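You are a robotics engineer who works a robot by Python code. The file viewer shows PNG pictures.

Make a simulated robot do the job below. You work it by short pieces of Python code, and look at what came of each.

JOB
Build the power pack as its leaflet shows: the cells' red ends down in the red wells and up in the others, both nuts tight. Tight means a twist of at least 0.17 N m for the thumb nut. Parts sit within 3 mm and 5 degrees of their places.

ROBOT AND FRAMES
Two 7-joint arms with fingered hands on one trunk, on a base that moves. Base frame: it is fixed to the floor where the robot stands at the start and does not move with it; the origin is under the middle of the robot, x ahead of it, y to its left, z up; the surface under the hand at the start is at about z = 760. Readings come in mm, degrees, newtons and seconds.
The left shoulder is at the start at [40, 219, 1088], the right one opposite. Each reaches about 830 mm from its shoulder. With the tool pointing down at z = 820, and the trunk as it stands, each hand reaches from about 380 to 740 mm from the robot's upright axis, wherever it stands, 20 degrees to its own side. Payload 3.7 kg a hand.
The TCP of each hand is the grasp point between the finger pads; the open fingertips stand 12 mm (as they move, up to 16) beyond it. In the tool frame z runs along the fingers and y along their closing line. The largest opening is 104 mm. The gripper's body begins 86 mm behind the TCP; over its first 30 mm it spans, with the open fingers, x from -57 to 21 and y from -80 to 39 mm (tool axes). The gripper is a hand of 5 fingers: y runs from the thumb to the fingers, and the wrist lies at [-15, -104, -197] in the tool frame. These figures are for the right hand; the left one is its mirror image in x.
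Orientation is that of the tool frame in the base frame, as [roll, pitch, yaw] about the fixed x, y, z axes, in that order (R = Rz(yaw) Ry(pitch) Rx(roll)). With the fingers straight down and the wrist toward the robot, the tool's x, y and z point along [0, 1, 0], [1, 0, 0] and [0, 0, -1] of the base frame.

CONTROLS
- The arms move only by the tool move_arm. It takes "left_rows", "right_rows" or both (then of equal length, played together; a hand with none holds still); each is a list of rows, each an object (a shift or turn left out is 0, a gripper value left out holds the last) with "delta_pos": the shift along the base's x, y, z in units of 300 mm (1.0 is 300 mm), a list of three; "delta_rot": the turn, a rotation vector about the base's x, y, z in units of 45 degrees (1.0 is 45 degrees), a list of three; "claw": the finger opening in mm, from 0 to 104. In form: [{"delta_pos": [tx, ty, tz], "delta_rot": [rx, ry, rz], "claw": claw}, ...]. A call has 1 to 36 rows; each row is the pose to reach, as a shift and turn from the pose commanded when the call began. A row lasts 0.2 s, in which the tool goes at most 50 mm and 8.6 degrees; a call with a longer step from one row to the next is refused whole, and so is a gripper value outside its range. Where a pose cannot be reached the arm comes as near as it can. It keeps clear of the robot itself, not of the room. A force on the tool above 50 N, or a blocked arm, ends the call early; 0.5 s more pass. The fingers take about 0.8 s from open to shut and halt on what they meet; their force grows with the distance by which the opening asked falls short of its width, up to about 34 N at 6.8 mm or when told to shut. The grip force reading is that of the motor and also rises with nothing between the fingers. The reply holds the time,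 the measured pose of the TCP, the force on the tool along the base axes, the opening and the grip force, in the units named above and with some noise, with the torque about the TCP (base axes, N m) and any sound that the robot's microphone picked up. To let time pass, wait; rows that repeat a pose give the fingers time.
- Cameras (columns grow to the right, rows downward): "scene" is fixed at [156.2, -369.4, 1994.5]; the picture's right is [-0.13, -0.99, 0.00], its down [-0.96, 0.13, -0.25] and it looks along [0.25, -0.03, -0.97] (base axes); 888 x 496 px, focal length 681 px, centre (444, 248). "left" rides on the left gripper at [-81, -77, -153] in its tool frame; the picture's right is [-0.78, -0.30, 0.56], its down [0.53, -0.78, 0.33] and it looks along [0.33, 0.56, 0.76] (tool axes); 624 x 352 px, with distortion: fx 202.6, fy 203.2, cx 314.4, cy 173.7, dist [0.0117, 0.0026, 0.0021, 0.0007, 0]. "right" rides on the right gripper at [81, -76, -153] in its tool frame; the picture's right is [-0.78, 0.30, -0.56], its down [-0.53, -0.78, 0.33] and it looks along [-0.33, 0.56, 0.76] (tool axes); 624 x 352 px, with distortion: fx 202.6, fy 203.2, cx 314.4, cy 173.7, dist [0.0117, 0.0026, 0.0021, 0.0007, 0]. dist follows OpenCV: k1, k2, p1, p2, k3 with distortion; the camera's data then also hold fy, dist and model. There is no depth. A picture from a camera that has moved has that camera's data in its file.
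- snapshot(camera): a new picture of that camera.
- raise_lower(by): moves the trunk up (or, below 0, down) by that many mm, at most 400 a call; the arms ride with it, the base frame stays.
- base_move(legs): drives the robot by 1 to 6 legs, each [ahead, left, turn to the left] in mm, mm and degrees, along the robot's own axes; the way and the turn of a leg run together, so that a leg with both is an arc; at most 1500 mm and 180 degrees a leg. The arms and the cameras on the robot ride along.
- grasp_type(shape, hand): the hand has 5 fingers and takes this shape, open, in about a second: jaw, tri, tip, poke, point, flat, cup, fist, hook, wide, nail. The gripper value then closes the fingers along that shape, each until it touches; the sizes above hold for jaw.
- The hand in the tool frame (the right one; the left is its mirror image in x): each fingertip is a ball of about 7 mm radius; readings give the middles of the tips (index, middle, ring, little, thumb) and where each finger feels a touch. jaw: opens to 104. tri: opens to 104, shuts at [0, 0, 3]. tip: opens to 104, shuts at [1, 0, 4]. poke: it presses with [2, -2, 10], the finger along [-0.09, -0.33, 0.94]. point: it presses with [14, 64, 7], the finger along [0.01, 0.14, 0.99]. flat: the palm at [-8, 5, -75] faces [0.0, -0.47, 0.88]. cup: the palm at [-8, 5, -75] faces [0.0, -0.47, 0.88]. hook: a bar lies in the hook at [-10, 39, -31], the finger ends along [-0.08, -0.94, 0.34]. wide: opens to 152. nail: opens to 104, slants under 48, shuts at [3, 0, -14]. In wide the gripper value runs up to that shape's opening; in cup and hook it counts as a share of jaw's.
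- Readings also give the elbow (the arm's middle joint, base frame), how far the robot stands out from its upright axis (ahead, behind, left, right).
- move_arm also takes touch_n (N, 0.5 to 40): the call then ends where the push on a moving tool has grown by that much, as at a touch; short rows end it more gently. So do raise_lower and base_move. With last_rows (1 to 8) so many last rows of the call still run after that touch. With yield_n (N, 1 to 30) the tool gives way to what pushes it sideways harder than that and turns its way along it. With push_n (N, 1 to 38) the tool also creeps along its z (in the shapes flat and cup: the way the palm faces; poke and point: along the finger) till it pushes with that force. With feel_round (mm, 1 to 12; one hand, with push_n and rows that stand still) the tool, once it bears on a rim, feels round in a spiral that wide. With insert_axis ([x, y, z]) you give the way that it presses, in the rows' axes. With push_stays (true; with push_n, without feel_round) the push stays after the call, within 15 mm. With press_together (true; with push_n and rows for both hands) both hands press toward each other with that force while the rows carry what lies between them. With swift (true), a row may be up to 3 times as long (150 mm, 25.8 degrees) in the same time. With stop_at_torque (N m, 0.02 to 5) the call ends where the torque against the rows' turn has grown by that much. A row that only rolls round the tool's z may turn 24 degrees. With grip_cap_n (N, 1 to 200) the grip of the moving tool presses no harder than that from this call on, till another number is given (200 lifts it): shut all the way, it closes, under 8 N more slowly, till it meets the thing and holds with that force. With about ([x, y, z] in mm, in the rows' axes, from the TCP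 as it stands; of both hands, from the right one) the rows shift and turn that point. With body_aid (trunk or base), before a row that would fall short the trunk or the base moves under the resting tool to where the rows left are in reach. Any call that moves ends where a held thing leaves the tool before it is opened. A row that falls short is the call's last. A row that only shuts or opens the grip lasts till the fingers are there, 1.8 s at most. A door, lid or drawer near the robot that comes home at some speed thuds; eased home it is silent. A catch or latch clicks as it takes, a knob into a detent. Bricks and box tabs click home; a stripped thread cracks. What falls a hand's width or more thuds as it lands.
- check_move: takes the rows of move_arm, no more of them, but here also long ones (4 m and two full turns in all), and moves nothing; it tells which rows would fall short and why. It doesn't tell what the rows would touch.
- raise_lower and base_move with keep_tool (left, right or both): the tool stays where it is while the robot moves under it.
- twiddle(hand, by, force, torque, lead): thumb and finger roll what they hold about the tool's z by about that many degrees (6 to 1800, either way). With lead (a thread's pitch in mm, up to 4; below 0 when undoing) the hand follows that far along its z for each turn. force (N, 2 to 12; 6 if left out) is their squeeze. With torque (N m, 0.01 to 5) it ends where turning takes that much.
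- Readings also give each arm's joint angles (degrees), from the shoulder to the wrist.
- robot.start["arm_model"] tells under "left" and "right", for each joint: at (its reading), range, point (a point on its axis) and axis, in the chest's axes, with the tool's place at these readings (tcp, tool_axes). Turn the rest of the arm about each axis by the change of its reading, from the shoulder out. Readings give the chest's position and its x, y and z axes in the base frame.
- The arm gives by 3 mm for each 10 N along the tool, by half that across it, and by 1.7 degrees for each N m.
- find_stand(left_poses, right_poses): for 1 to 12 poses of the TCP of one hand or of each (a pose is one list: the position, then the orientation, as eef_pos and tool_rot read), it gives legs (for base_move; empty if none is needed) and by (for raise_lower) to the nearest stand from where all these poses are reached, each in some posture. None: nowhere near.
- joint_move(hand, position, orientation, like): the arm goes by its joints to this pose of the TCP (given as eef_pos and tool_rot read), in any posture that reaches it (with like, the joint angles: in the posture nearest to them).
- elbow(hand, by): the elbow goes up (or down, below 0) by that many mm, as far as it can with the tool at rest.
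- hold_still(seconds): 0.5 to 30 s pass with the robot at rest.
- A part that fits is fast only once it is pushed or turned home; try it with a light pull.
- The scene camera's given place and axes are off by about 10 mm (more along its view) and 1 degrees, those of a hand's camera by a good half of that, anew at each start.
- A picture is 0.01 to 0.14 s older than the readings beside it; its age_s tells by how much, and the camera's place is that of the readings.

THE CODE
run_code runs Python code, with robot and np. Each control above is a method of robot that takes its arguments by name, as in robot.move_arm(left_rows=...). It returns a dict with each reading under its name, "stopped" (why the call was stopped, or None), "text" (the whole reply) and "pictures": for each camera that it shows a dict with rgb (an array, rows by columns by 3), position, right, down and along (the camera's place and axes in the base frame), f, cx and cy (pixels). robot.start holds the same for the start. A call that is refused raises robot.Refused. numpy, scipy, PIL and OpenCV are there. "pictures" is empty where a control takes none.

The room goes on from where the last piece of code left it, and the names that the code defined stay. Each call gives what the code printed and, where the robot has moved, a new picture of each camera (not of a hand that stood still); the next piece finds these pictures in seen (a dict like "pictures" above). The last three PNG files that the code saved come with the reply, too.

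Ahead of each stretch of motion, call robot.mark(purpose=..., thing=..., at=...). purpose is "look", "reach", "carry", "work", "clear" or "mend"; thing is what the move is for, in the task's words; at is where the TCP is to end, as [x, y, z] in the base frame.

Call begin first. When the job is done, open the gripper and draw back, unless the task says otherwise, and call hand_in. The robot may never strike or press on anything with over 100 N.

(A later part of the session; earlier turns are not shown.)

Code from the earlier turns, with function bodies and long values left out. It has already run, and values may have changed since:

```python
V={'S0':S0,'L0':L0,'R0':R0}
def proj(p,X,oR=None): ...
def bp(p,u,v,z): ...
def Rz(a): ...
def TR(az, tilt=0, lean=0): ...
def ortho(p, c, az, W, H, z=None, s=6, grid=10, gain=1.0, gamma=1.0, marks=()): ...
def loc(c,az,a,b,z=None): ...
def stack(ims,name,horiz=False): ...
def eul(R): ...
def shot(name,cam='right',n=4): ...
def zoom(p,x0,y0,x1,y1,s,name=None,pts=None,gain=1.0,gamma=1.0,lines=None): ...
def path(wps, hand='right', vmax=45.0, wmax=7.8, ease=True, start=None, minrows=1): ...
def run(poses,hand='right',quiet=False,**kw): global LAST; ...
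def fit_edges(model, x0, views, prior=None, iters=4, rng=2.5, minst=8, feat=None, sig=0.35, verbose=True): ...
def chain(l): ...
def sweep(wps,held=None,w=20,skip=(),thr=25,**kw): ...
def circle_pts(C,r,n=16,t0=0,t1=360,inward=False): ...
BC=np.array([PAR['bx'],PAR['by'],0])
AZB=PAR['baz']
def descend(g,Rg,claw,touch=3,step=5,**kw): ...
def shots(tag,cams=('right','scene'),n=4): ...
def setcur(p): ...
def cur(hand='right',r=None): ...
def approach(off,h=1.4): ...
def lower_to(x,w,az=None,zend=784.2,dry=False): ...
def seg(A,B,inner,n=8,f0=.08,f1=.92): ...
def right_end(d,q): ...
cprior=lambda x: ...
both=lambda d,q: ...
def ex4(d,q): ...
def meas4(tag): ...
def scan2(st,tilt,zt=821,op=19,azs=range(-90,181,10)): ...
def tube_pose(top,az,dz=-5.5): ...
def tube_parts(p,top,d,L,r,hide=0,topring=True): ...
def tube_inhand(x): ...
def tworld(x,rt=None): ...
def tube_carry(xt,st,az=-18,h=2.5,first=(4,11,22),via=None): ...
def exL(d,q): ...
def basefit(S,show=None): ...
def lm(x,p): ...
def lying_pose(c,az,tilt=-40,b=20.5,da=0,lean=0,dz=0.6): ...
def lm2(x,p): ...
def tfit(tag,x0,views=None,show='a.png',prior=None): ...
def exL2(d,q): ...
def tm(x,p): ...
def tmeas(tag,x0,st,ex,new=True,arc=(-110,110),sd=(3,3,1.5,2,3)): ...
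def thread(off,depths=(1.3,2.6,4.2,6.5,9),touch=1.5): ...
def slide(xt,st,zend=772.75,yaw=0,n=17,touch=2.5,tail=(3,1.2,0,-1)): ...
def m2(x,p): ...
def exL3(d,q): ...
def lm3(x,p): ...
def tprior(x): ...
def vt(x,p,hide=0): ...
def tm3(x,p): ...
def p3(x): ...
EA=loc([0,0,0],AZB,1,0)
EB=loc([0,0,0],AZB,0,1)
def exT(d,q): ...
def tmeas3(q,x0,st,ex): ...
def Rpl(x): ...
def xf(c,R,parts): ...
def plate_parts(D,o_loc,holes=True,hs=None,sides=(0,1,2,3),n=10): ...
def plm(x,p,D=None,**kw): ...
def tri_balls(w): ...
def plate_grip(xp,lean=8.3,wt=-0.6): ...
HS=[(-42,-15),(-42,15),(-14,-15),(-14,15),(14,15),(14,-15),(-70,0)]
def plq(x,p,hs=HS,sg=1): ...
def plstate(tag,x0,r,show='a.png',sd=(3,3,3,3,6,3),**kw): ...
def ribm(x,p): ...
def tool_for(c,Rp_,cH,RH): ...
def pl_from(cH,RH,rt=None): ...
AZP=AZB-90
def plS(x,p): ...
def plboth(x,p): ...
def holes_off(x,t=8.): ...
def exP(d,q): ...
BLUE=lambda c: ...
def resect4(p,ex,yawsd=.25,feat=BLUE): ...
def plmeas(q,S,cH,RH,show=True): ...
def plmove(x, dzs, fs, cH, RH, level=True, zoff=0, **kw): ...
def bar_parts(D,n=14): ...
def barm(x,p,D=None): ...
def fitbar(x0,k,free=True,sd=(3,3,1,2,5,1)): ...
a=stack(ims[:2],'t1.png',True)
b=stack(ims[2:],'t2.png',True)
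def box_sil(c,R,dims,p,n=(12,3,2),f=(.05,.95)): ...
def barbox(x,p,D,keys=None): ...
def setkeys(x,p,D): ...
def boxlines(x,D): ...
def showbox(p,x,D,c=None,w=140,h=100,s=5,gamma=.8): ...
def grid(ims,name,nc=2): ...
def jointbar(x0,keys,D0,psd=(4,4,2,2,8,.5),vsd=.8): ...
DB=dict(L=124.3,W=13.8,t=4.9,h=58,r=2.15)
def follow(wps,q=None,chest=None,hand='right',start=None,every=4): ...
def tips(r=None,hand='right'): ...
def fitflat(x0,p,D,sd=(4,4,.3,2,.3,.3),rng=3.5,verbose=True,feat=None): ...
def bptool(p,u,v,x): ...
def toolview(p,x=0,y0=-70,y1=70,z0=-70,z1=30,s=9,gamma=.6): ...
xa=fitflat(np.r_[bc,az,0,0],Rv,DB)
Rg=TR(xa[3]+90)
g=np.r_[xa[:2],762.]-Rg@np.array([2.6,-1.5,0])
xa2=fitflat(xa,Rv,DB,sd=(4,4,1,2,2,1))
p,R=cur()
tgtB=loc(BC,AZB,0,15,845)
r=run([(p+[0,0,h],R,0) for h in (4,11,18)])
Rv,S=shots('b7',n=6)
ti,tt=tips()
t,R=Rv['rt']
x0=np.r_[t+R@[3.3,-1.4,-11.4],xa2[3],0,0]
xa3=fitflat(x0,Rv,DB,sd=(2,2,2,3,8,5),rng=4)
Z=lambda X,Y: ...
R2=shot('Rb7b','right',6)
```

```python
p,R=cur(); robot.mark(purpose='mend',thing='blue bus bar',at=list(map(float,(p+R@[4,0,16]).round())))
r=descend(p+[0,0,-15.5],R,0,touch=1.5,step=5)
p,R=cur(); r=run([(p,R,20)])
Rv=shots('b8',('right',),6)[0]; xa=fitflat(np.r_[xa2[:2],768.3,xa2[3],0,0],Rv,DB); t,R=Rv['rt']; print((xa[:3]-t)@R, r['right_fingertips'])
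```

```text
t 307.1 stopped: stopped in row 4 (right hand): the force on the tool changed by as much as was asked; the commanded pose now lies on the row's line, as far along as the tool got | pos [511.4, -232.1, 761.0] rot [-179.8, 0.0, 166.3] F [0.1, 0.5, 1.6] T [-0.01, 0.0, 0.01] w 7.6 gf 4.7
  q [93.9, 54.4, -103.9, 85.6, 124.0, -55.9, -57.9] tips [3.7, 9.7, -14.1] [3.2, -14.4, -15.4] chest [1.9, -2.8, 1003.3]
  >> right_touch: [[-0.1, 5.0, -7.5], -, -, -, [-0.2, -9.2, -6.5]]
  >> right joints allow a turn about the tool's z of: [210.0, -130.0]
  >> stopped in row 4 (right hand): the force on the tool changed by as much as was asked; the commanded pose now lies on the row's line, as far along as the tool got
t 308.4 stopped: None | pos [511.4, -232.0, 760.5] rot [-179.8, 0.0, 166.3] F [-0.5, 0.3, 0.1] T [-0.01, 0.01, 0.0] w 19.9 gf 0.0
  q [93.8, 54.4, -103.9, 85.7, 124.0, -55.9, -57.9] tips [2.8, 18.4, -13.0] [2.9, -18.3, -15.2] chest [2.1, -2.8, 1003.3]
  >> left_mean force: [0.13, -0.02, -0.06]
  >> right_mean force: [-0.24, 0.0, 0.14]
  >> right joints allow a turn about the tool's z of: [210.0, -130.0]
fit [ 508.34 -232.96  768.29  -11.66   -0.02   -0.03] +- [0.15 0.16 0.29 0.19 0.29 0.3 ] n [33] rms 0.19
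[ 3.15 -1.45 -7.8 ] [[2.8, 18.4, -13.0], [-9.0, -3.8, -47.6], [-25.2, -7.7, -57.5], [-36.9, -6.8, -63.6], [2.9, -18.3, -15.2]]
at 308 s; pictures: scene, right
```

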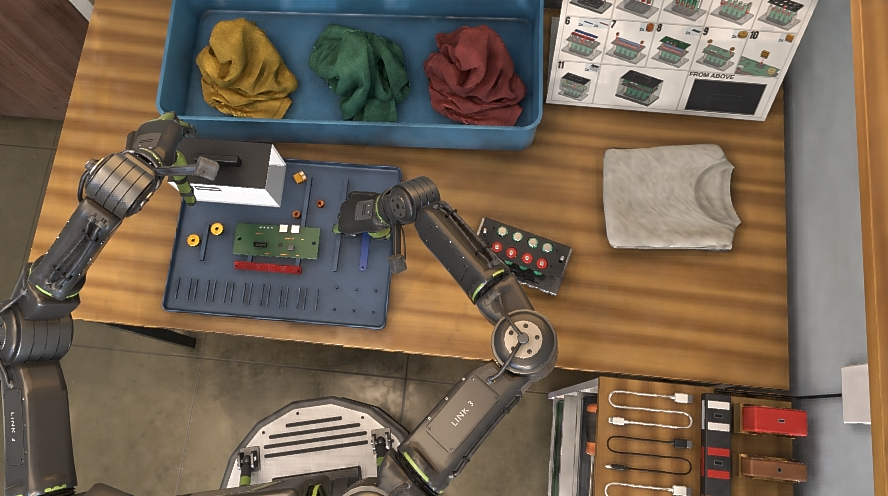

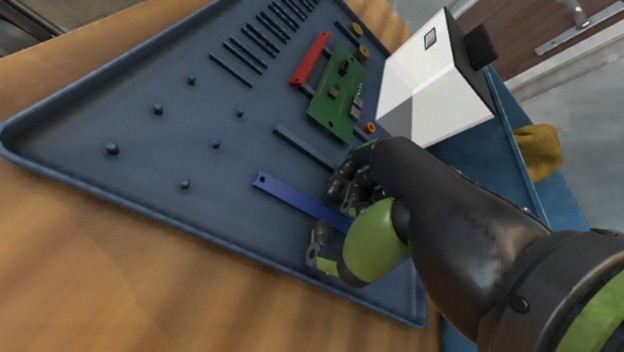

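```python
p,R=cur(); Rg=TR(xa[3]+89); g=np.r_[xa[:2],758.3]-Rg@np.array([-2.3,-1.3,0])
r=run([(np.r_[p[:2]+(g-p)[:2]*.6,p[2]-.3],Rg,20),(np.r_[g[:2],p[2]-1],Rg,20),(g,Rg,20)])
p,R=cur(); r=run([(p,R,None)]*2,push_n=3)
p,R=cur(); r=run([(p,R,0)],push_n=3,grip_cap_n=6)
Rv=shots('b9',('right',),5)[0]; xa2=fitflat(xa,Rv,DB,sd=(4,4,1,2,2,1)); t,R=Rv['rt']; print((xa2[:3]-t)@R)
robot.mark(purpose='carry',thing='blue bus bar',at=list(map(float,(tgtB-[0,0,14]).round())))
p,R=cur(); r=run([(p+[0,0,h],R,0) for h in (4,11,18)]); print(r['right_fingertips'])
Rv,S=shots('b10',n=6); ti,tt=tips(); t,R=Rv['rt']
x0=np.r_[t+R@[-2.3,-1.4,-10],xa2[3],0,0]
xa3=fitflat(x0,Rv,DB,sd=(2,2,2,3,8,5),rng=4)
zoom(Rv,200,120,420,280,6,'a.png',gamma=.7,pts={'i':ti,'t':tt,'c':xa3[:3]},lines=boxlines(np.r_[xa3[:2],xa3[2]-1.5,xa3[3:]],dict(DB,t=3))); print((xa3[:3]-t)@R)
```

```text
t 309.5 stopped: None | pos [504.8, -231.4, 758.3] rot [179.8, 0.1, 167.1] F [0.4, 0.3, -0.7] T [-0.01, 0.03, 0.01] w 19.9 gf 0.0
  q [93.5, 55.1, -103.6, 86.8, 124.1, -55.9, -58.5] tips [2.8, 18.4, -13.0] [2.9, -18.3, -15.2] chest [2.0, -2.8, 1003.3]
  >> right joints allow a turn about the tool's z of: [220.0, -130.0]
t 310.2 stopped: None | pos [505.4, -231.2, 757.6] rot [179.7, 0.1, 167.1] F [0.3, 0.8, 1.5] T [0.03, 0.02, 0.0] w 20.3 gf 0.1
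  q [93.1, 55.0, -103.5, 86.7, 124.1, -55.7, -58.6] tips [2.4, 16.8, -14.2] [2.9, -18.3, -15.2] chest [1.9, -2.8, 1003.3]
  >> left_mean force: [0.27, 0.14, 0.14]
  >> right_mean force: [-0.11, -0.12, 0.73]
  >> right_touch: [[5.6, 13.0, -7.2], -, -, -, [3.2, -17.8, -6.5]]
  >> right joints allow a turn about the tool's z of: [200.0, -130.0]
t 311.5 stopped: None | pos [505.0, -231.3, 757.1] rot [179.7, 0.0, 167.2] F [0.7, 0.2, 3.3] T [0.0, 0.02, 0.01] w 11.0 gf 5.7
  q [93.0, 55.0, -103.5, 86.6, 124.1, -55.7, -58.7] tips [3.0, 11.9, -14.0] [3.6, -13.8, -13.9] chest [1.7, -2.7, 1003.3]
  >> right_touch: [[0.9, 6.5, -9.4], -, -, -, [1.2, -8.6, -10.8]]
  >> right joints allow a turn about the tool's z of: [200.0, -130.0]
fit [ 507.43 -233.18  767.97  -11.97   -1.37   -0.16] +- [0.35 0.46 0.94 0.5  1.19 0.91] n [29] rms 0.2
[ -2.34  -1.2  -12.1 ]
t 312.5 stopped: None | pos [505.2, -232.5, 772.1] rot [179.8, -0.1, 167.2] F [-0.1, 0.0, -0.1] T [-0.02, 0.05, -0.02] w 10.0 gf 5.9
  q [94.5, 55.4, -102.6, 87.1, 124.0, -57.5, -57.3] tips [4.1, 10.9, -13.4] [3.6, -13.8, -13.9] chest [2.0, -2.8, 1003.3]
  >> right_touch: [[1.2, 5.9, -10.5], -, -, -, [0.4, -8.0, -9.5]]
  >> right joints allow a turn about the tool's z of: [200.0, -130.0]
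[[4.1, 10.9, -13.4], [-7.6, -3.1, -58.5], [-25.0, -4.9, -65.3], [-37.3, -6.4, -69.6], [3.6, -13.8, -13.9]]
fit [ 507.5  -234.37  782.97  -12.51   -1.64   -1.71] +- [0.62 0.83 1.69 1.26 1.81 2.32] n [29] rms 0.21
[ -2.18  -0.65 -10.84]
at 312 s; pictures: scene, right, a.png
```

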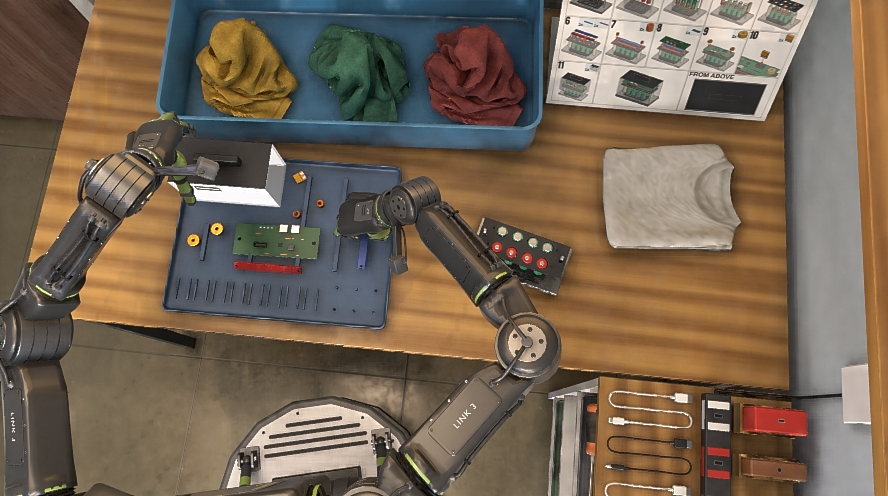

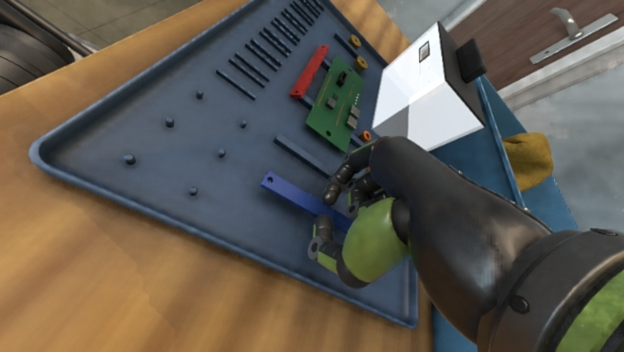

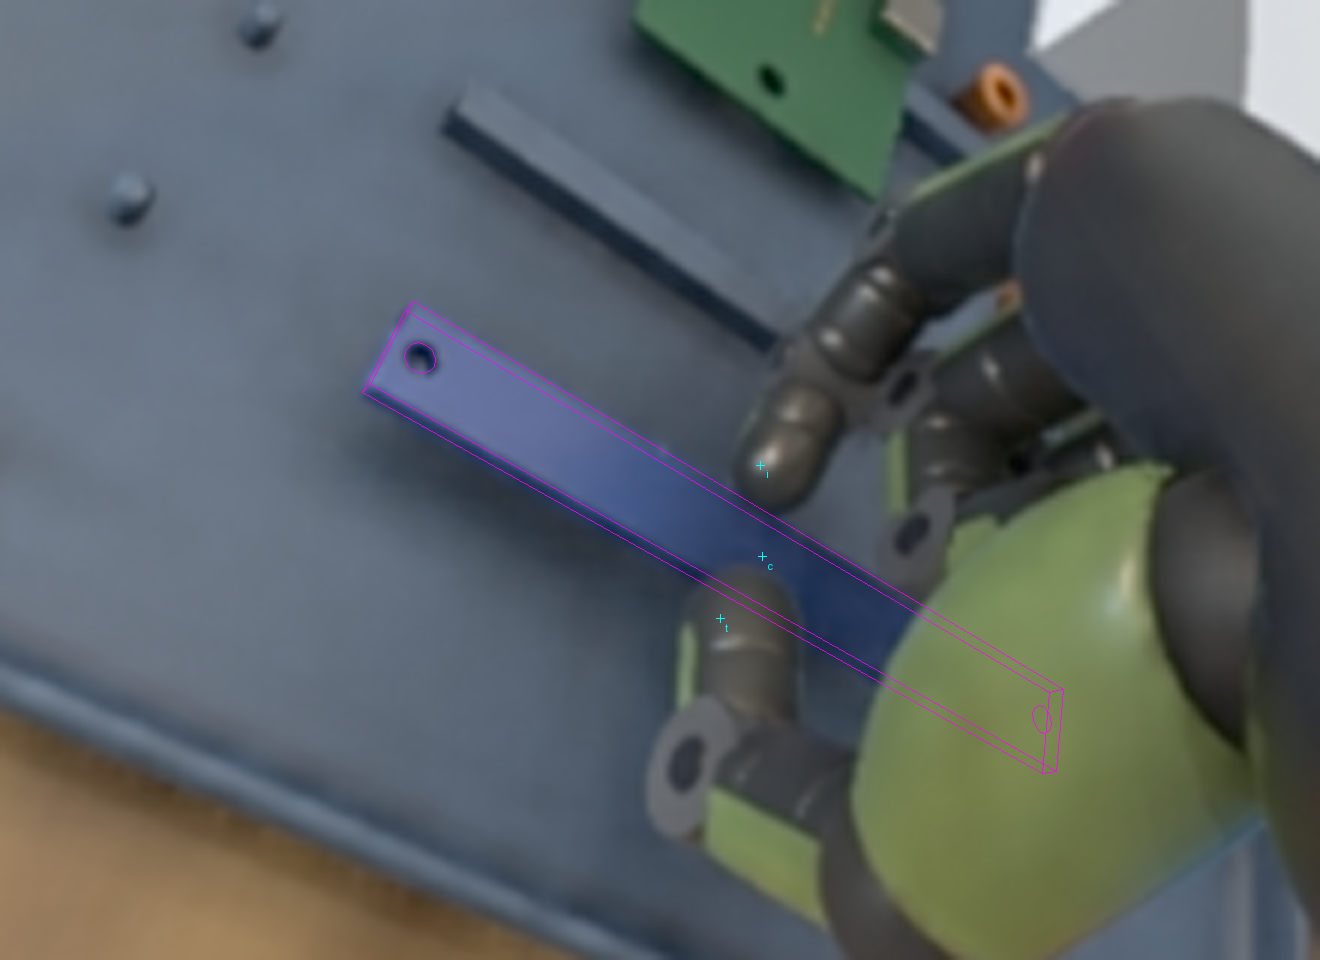

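```python
R2=shots('b11',('right',),6)[0]; xa4=fitflat(xa3,R2,DB,sd=(2,2,2,3,8,5),rng=2.5); t,R=R2['rt']; print((xa4[:3]-t)@R)
a=zoom(Rv,245,160,295,200,12,gamma=.7); b=zoom(R2,245,160,295,200,12,gamma=.7); stack([a,b],'a.png',True)
def nail_balls(w=10):
    h=(w-10)/2
    H=chain([((3.4,11.2+h,-14),6.5),((3,24+h,-21),7),((3,42+h*.6,-39),8.5),((5,33,-72),11)])
    H+=chain([((3.2,-14+h*-1,-14.5),7.5),((2,-38-h*.8,-24),8.5),((0,-42-h*.3,-52),12),((0,-32,-65),20),((0,-28,-95),18)])
    H+=chain([((-9,-3,-57),7),((-10,2,-36),7),((-11,29,-34),7.5),((-13,33,-75),10)])
    H+=chain([((-25,-7,-60),7),((-26,4,-39),7.5),((-28,27,-36),8.5),((-30,30,-80),10)])+chain([((-37,-8,-65),7),((-40,0,-46),7),((-44,20,-48),8),((-46,22,-86),10)])
    for x in (3,-18,-38): H+=chain([((x,22,-88),19),((x,-35,-135),22)])
    H+=chain([((-15,-50,-150),42),((-15,-104,-197),48)])+chain([((81,-76,-153),26),((20,-100,-190),14)])
    return np.array(H)
handballs=nail_balls
cH=np.array([-2.3,-1.1,-10.8]); RH=R.T@Rpl([0,0,0,-12.3,0,0])
heldB=np.array([[cH[0]+u,cH[1]+v,cH[2]+2.5,3.5] for u in np.linspace(-60,60,17) for v in (-4,4)])
PLZ=837.0; PINT=843.0
gT,RT_=tool_for(loc(BC,AZB,0,15,PINT+5+8),Rpl([0,0,0,AZP,0,0]),cH,RH); print(gT,eul(RT_))
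p,R=cur()
wps=[(p+[-1,-4,24],Rz(-3)@R,0),(np.array([500,-315,826.]),Rz(-35)@R,0),(np.array([485,-430,864.]),Rz(-80)@R,0),(gT+[8,12,17],Rz(4)@RT_,0),(gT,RT_,0)]
sweep(wps,held=heldB,w=10,skip=('tray',),vmax=30) if False else sweep(wps,held=heldB,w=10,skip=('tray',)); print(len(path(wps,vmax=28,wmax=7))); q=follow(wps)
```

```text
fit [ 507.4  -234.58  783.37  -12.6    -2.25   -1.86] +- [0.61 0.83 1.69 1.26 1.78 2.32] n [29] rms 0.2
[ -2.13  -0.86 -11.24]
[ 446.1  -514.93  845.2 ] [179.70641713249674, 0.03958919988652709, 61.0698322056922]
clear {'table': (21.5, 0.02), 'plate': (6.9, 1.0), 'studL': (4.4, 0.96), 'studR': (8.0, 1.0), 'F4': (12.5, 1.0), 'F3': (12.5, 1.0), 'F1': (12.4, 1.0), 'F2': (12.5, 1.0), 'N1': (20.0, 1.0), 'N2': (16.4, 1.0), 'N3': (19.5, 1.0), 'N4': (19.4, 1.0), 'tubeL': (22.1, 1.0), 'tubeR': (22.0, 1.0)} rows 15
17
[  96.   56. -102.   87.  124.  -58.  -56.] err 0.0 elbow [ 233. -472. 1020.] cam-forearm 99
[ 105.   67. -107.   96.  112.  -52.  -28.] err 0.0 elbow [ 177. -505. 1034.] cam-forearm 109
[ 112.   76. -109.  102.   94.  -54.    2.] err 0.0 elbow [ 131. -523. 1034.] cam-forearm 109
[ 116.   82. -109.  104.   78.  -63.   29.] err 0.0 elbow [ 102. -531. 1028.] cam-forearm 109
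[ 116.   90. -109.  106.   65.  -70.   48.] err 0.0 elbow [  61. -537. 1008.] cam-forearm 109
at 312 s; pictures: a.png
```

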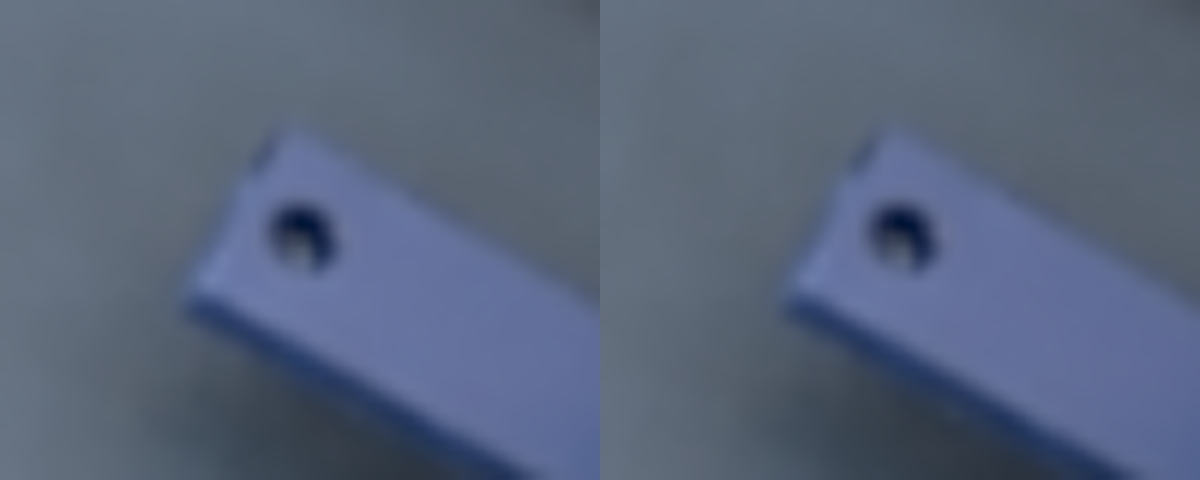

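```python
print(HS)
S=shot('Sb11','scene',12)
ims=[]
for k in ('Rb0','Rb1'):
    V[k].setdefault('rt',None); resect4(V[k],exL2)
for k in ('Rb0','Rb1','Sb11'):
    ims.append(ortho(V[k],loc(BC,AZB,0,0,837),AZB,180,70,s=7.5,gamma=.55,marks=[(loc(BC,AZB,a,b),1.6) for a in (-58,58) for b in (-15,15)]))
stack(ims,'a.png',False)
uv=proj(V['Rf3'],np.array([[455,-195,782.]]))[0]; print(uv)
a=zoom(V['Rf3'],120,100,190,170,10,gamma=.55); b=zoom(V['Rb0'],240,145,300,215,10,gamma=.55); stack([a,b],'b.png',True)
```

```text
[(-42, -15), (-42, 15), (-14, -15), (-14, 15), (14, 15), (14, -15), (-70, 0)]
fit [-1.27 -1.35  0.15 -0.1 ] +- [0.18 0.13 0.98 0.12] n [23] rms 0.38
fit [-2.06 -2.81 -0.1  -0.05] +- [0.19 0.15 0.99 0.15] n [20] rms 0.38
[91.19 94.08]
at 312 s; pictures: a.png, b.png
```

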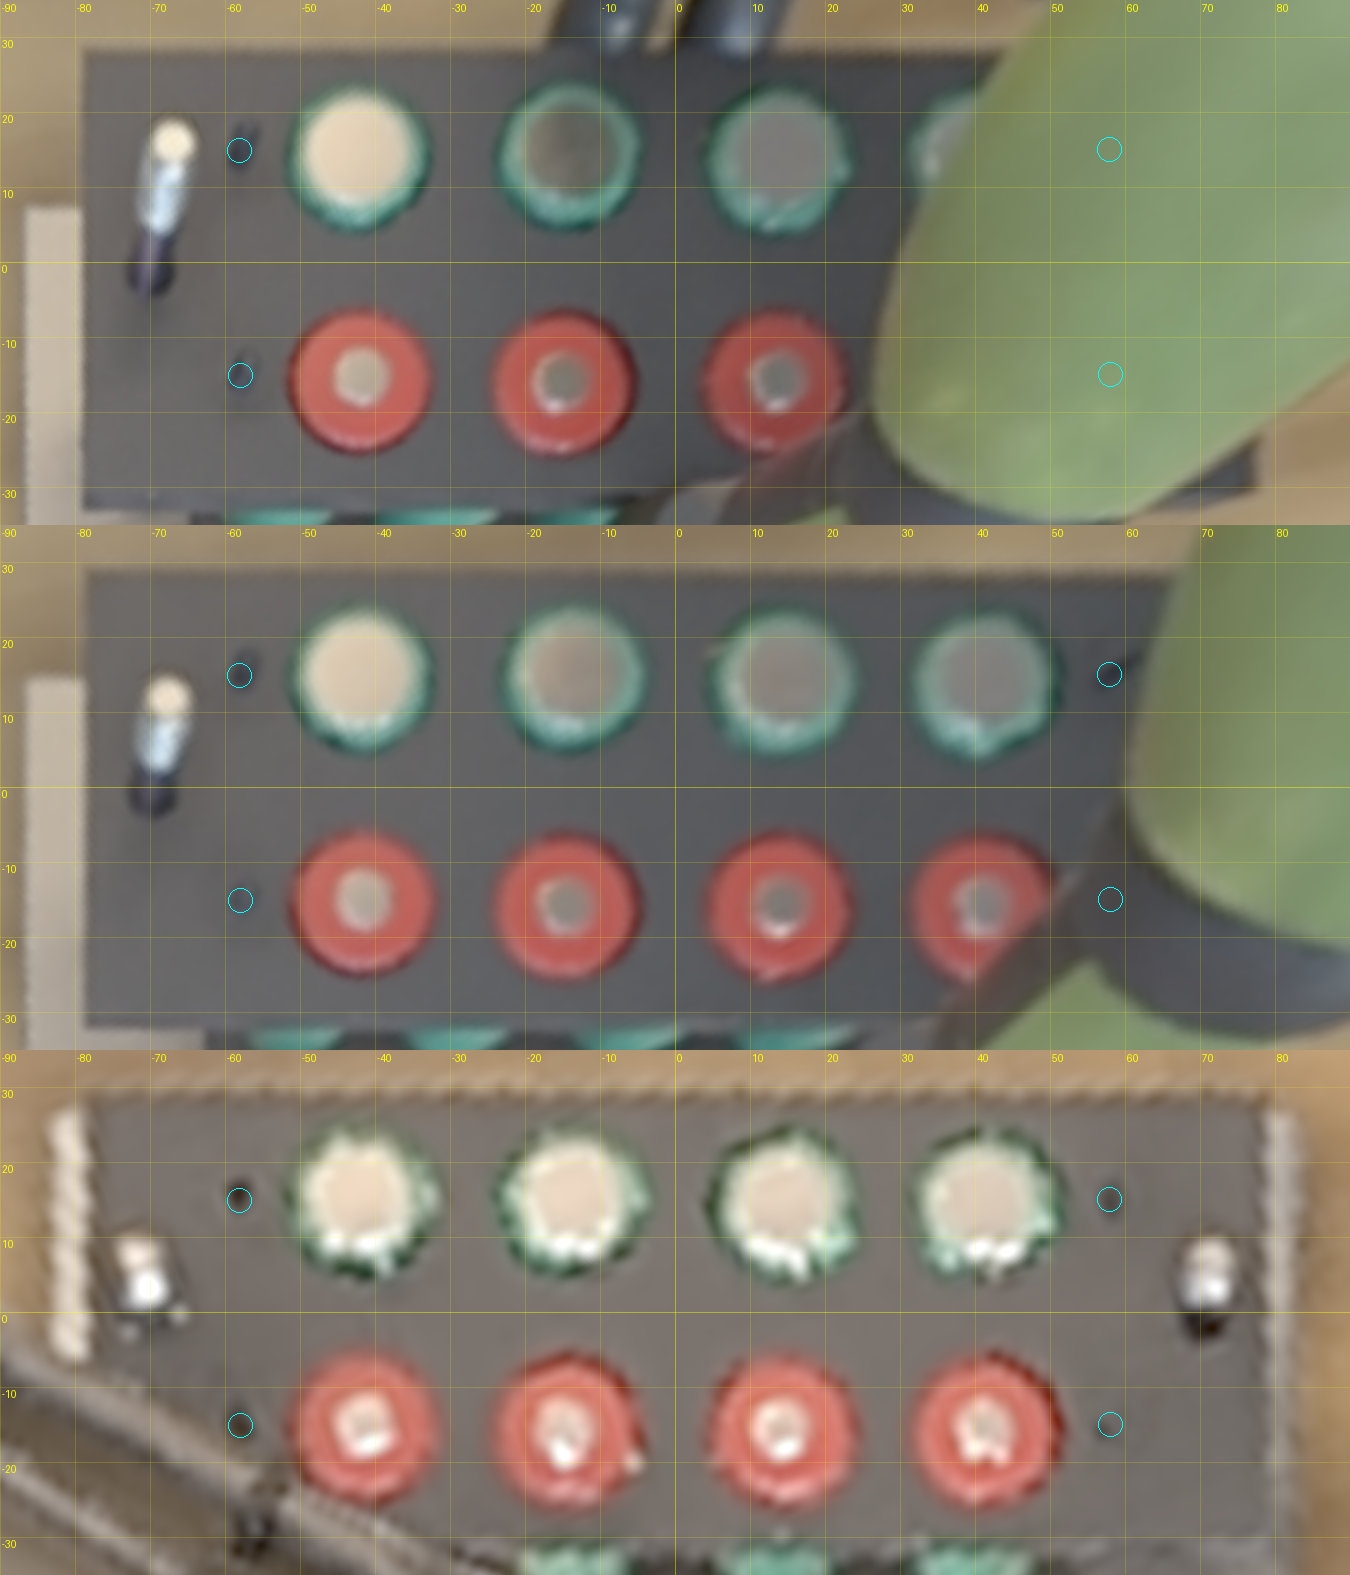

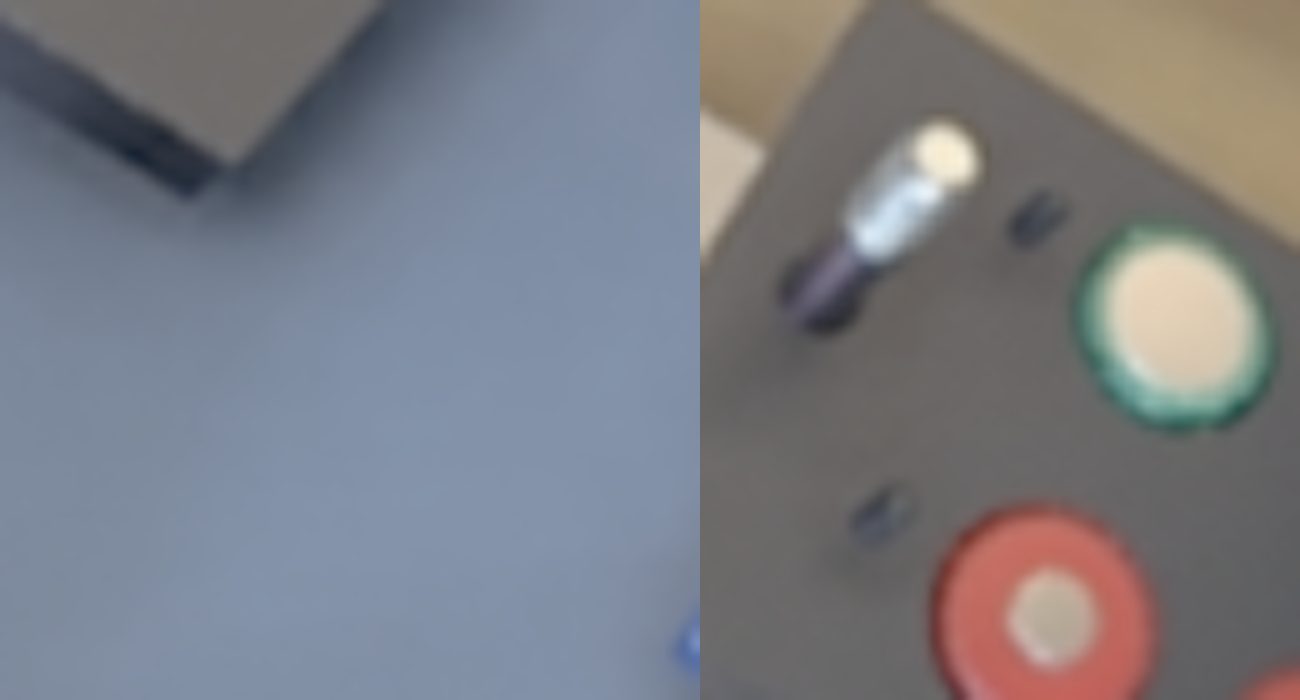

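```python
uv=proj(V['Rf3'],np.array([[500.7,-261.4,766.5]]))[0]; x0=int(uv[0]-105)
a=zoom(V['Rf3'],x0-15,50,x0+30,85,15,gamma=.55)
ims=[a]
for k in ('Rp10','Rp11','Rp12'):
    ims.append(zoom(V[k],235,130,305,200,9,gamma=.55))
grid(ims,'a.png')
def plm(x,p,W=30.,L=79.):
    R=Rpl(x); c=np.array(x[:3]); A=lambda u,v:np.array([u,v,0.]); parts=[]
    if p['cam']=='scene': parts=[seg(A(-L,W),A(L,W),A(0,-5),24,.03,.97),seg(A(-L,-2),A(-L,W),A(5,0),6),seg(A(L,-W),A(L,W),A(-5,0),9)]
    else: parts=[seg(A(-L,W),A(-20 if p is V['Rb0'] else 55,W),A(0,-5),12,.03,.97),seg(A(-L,-W),A(-L,W),A(5,0),10)]
    parts+=[circle_pts(A(u,-15),9.3,12) for u in ((-42,-14,14,42) if p['cam']=='scene' else (-42,-14))]
    return xf(c,R,parts)
for ks in (['Rb0'],['Rb1'],['Sb11'],['Rb0','Rb1','Sb11']):
    x0=np.r_[BC[:2],836,AZP,0,0]; x=fit_edges(plm,x0,[V[k] for k in ks],lambda x:(x-x0)/np.array([1,1,2,.5,.2,.2]),iters=5,rng=2.5,minst=5); print('   a,b',(x[:3]-x0[:3])@EA,(x[:3]-x0[:3])@EB)
```

```text
fit [ 430.65 -509.18  834.87 -118.46    0.06    0.1 ] +- [0.2  0.15 0.35 0.19 0.18 0.19] n [46] rms 0.31
   a,b 0.009443759025907607 -0.14807887568047065
fit [ 430.51 -509.42  835.16 -118.61    0.07    0.06] +- [0.2  0.18 0.5  0.17 0.19 0.19] n [46] rms 0.28
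   a,b 0.2916955237178468 -0.15257849997273487
fit [ 430.55 -509.32  835.32 -118.56    0.06   -0.  ] +- [0.34 0.22 1.33 0.15 0.2  0.2 ] n [87] rms 0.26
   a,b 0.18037036368933632 -0.16555525875085253
fit [ 430.71 -509.4   834.62 -118.51    0.18    0.09] +- [0.1  0.09 0.26 0.1  0.17 0.17] n [46, 46, 87] rms 0.3
   a,b 0.17565327169586495 0.00911326949227583
at 312 s; pictures: a.png
```

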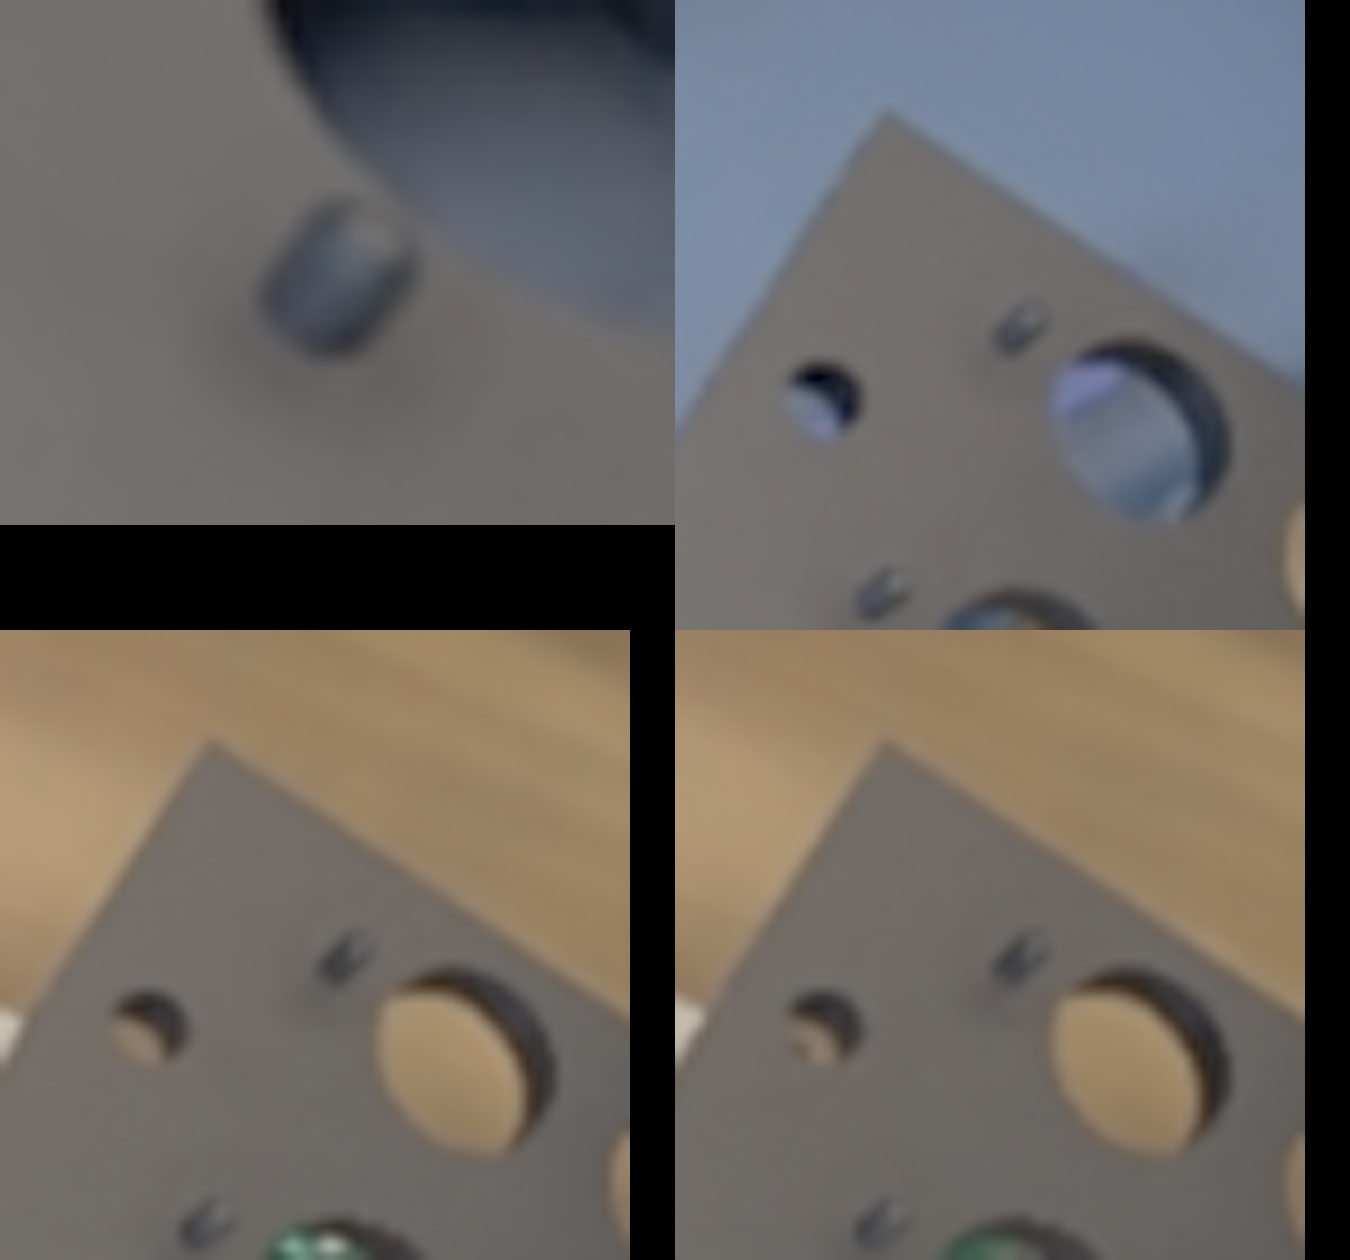

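```python
PC=np.array([430.65,-509.35,835.0]); PAZ=-28.52
pin=lambda a,b,z=841.:loc(PC,PAZ,a,b,z)
gT,RT_=tool_for(pin(0,15,851.5),Rpl([0,0,0,PAZ-90,0,0]),cH,RH)
p,R=cur()
wps=[(p+[-1,-4,24],Rz(-3)@R,0),(np.array([500,-315,826.]),Rz(-35)@R,0),(np.array([490,-430,864.]),Rz(-80)@R,0),(gT+[14,8,17],Rz(4)@RT_,0),(gT+[0,0,3],RT_,0)]
sweep(wps,held=heldB,w=10,skip=('tray',))
ps=path(wps,vmax=28,wmax=7)+[(gT+[0,0,1],RT_,0),(gT,RT_,0)]
robot.mark(purpose='carry',thing='blue bus bar',at=list(map(float,(gT-[0,0,9]).round())))
r=run(ps); Rv,S=shots('b12',n=8)
zoom(Rv,200,120,420,280,6,'a.png',gamma=.6); zoom(S,455,200,595,305,9,'b.png',gamma=.7)
```

```text
clear {'table': (21.6, 0.02), 'plate': (5.4, 1.0), 'studL': (7.6, 0.82), 'studR': (7.7, 1.0), 'F4': (11.0, 1.0), 'F3': (11.0, 1.0), 'F1': (10.9, 1.0), 'F2': (11.0, 1.0), 'N1': (19.0, 1.0), 'N2': (15.0, 1.0), 'N3': (18.3, 1.0), 'N4': (18.3, 1.0), 'tubeL': (20.8, 1.0), 'tubeR': (20.5, 1.0)} rows 15
t 316.5 stopped: None | pos [445.4, -513.5, 842.9] rot [180.0, 0.1, 60.9] F [0.0, -0.5, -0.1] T [-0.02, 0.02, -0.04] w 10.0 gf 5.8
  q [112.7, 89.9, -105.6, 106.2, 64.8, -71.2, 48.5] tips [4.1, 10.9, -13.4] [3.6, -13.8, -13.9] chest [1.8, -2.3, 1002.2]
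  >> right_touch: [[1.7, 5.5, -8.6], -, -, -, [2.0, -8.4, -9.9]]
  >> right joints allow a turn about the tool's z of: [150.0, -140.0]
at 317 s; pictures: scene, right, a.png, b.png
```

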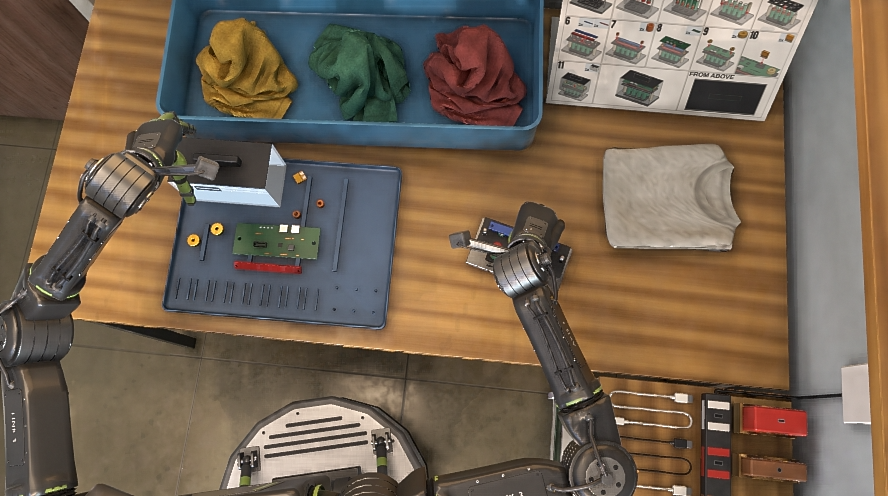

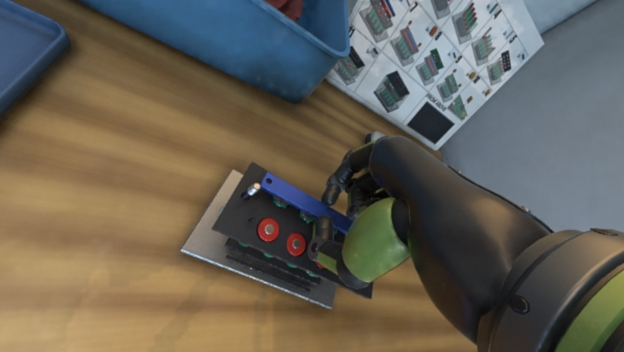

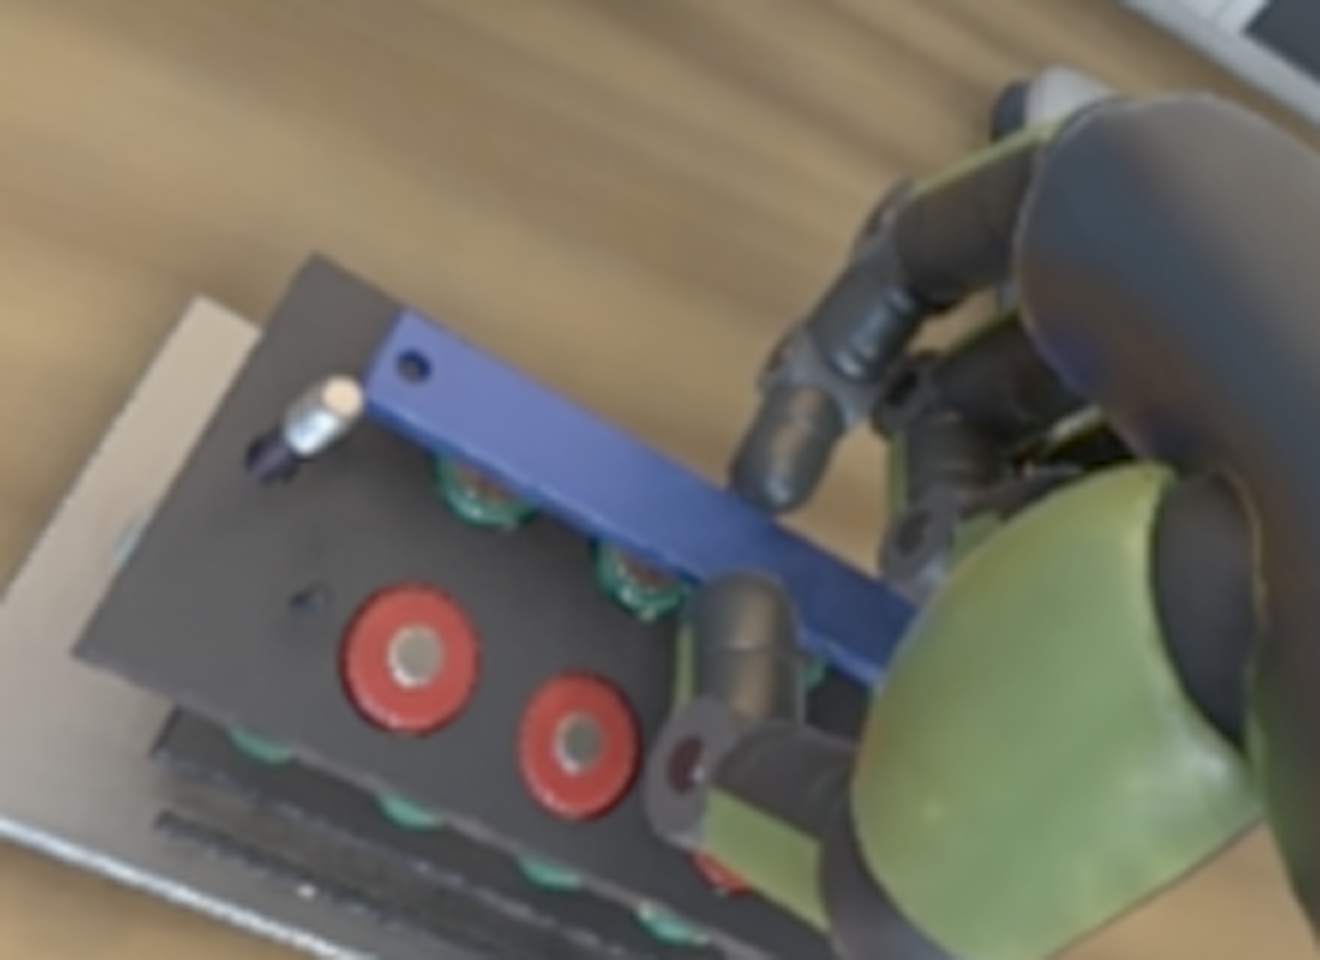

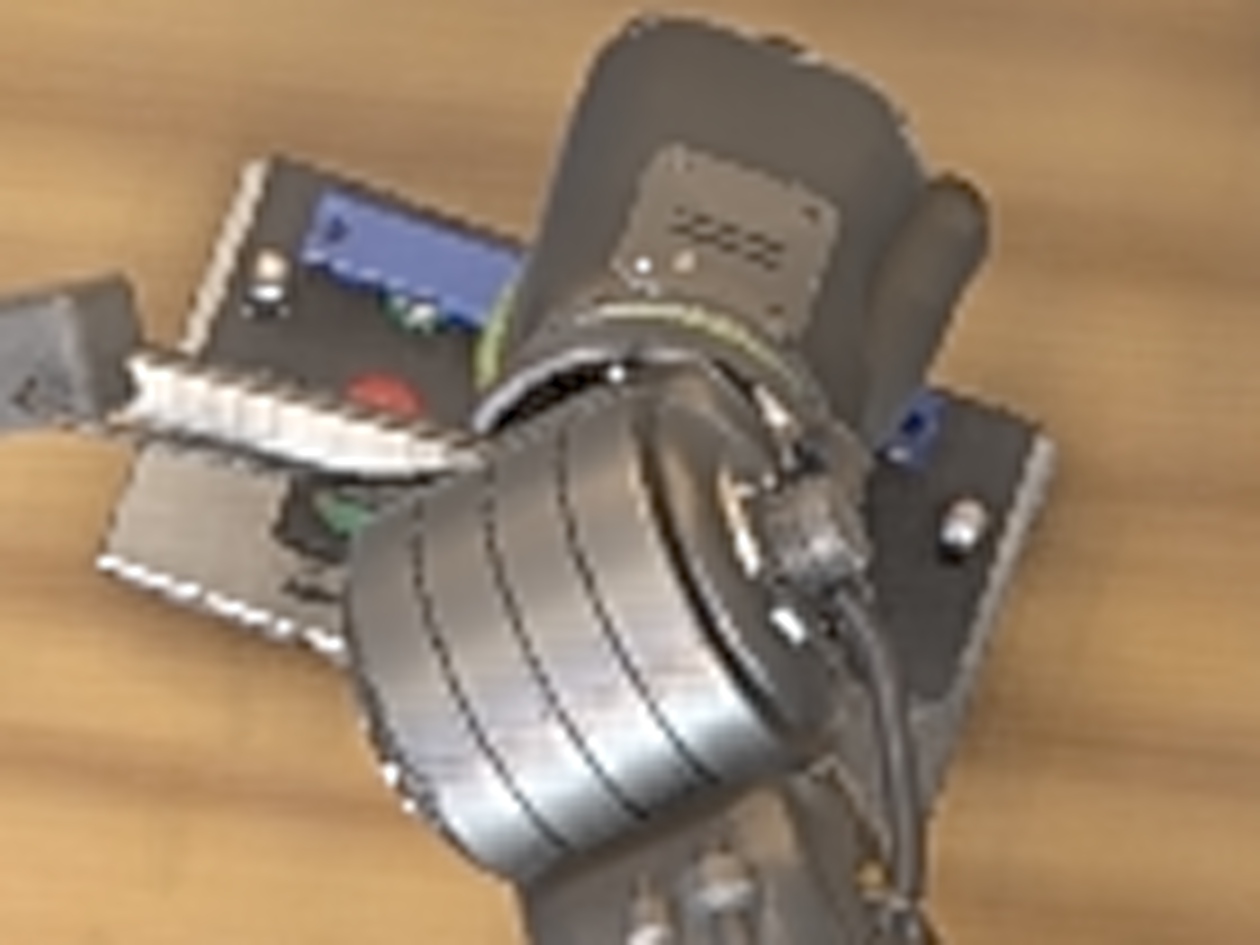

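```python
def exP(d,q):
    A=lambda a,b,z=835.:pin(a,b,z)+d
    return [seg(A(-79,-30),A(-79,30),5*EA,10,.05,.95),seg(A(-79,30),A(-66,30),-5*EB,4,.1,.9),circle_pts(A(-42,-15),9.3,12),circle_pts(A(-14,-15),9.3,12)]
def exPB(d,q): return exP(d,q)+exL2(d,q)[1:3]
def barH(x,p,t=4.6,uS=(-62,-30),uH=(-62,-6,12,28)):
    c=np.array(x[:3]);R=Rpl(x);L,W=62.15,6.9;A=lambda u,v,w=0:np.array([u,v,w],float)   # u to the right (a), v = far (b)
    if p['cam']=='scene':
        parts=[circle_pts(A(-58,0),2.15,8),circle_pts(A(58,0),2.15,8),seg(A(uS[0],W),A(uS[1],W),A(0,-3),10),seg(A(uS[0],-W,-t),A(uS[1],-W,-t),A(0,3),10),seg(A(-L,-W),A(-L,W),A(3,0),4,.2,.8),seg(A(L,-W),A(L,W),A(-3,0),4,.2,.8)]
    else:
        parts=[circle_pts(A(-58,0),2.15,12),seg(A(uH[0],W),A(uH[1],W),A(0,-3),12),seg(A(uH[2],W),A(uH[3],W),A(0,-3),4),seg(A(uH[0],-W,-t),A(uH[1]-6,-W,-t),A(0,3),12),seg(A(uH[2]+4,-W,-t),A(uH[3],-W,-t),A(0,3),3),seg(A(-L,-W),A(-L,W),A(3,0),4,.3,.85)]
    return xf(c,R,parts)
def barstate(tag,x0=None,sd=(2,2,.7,1.5,2,2),b=15,show=True,**kw):
    q,s=V['R'+tag],V['S'+tag]; resect4(q,exPB,feat=None); setcur(q)
    x0=pl_from(cH,RH,q['rt']) if x0 is None else np.array(x0)
    x=fit_edges(lambda x,p:barH(x,p,**kw),x0,[q,s],lambda x:(x-x0)/np.array(sd),iters=7,rng=3,minst=5)
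    R=Rpl(x); o=[]
    for u in (-58,58):
        h=x[:3]+R@[u,0,-4.6]; d=h-pin(u,b); o.append([d@EA,d@EB,d[2]])
    print('x0',x0,'\nhole bottoms - pin tops (a,b,z)',np.round(o,2).tolist()); print('in hand',(x[:3]-q['rt'][0])@q['rt'][1])
    if show:
        ls=boxlines(np.r_[x[:3]-R@[0,0,2.3],x[3:]],dict(DB,t=4.6))+[[pin(u,b,835),pin(u,b,841)] for u in (-58,58)]
        zoom(q,230,150,370,250,9,'a.png',gamma=.6,lines=ls); zoom(s,475,210,585,275,12,'b.png',gamma=.7,lines=ls)
    return x,np.array(o)
xB,o=barstate('b12')
```

```text
fit [-1.81  1.27  0.85 -0.13] +- [0.09 0.09 0.27 0.09] n [54] rms 0.3
fit [ 445.91 -513.53  851.56 -118.19    0.57   -2.55] +- [0.2  0.17 0.52 0.32 1.53 0.69] n [47, 44] rms 0.23
x0 [ 445.23 -514.1   851.65 -118.38   -0.26   -0.13] 
hole bottoms - pin tops (a,b,z) [[-3.35, 0.13, 3.39], [-3.47, 0.8, 8.55]]
in hand [ -1.47  -0.78 -10.72]
at 317 s; pictures: a.png, b.png
```

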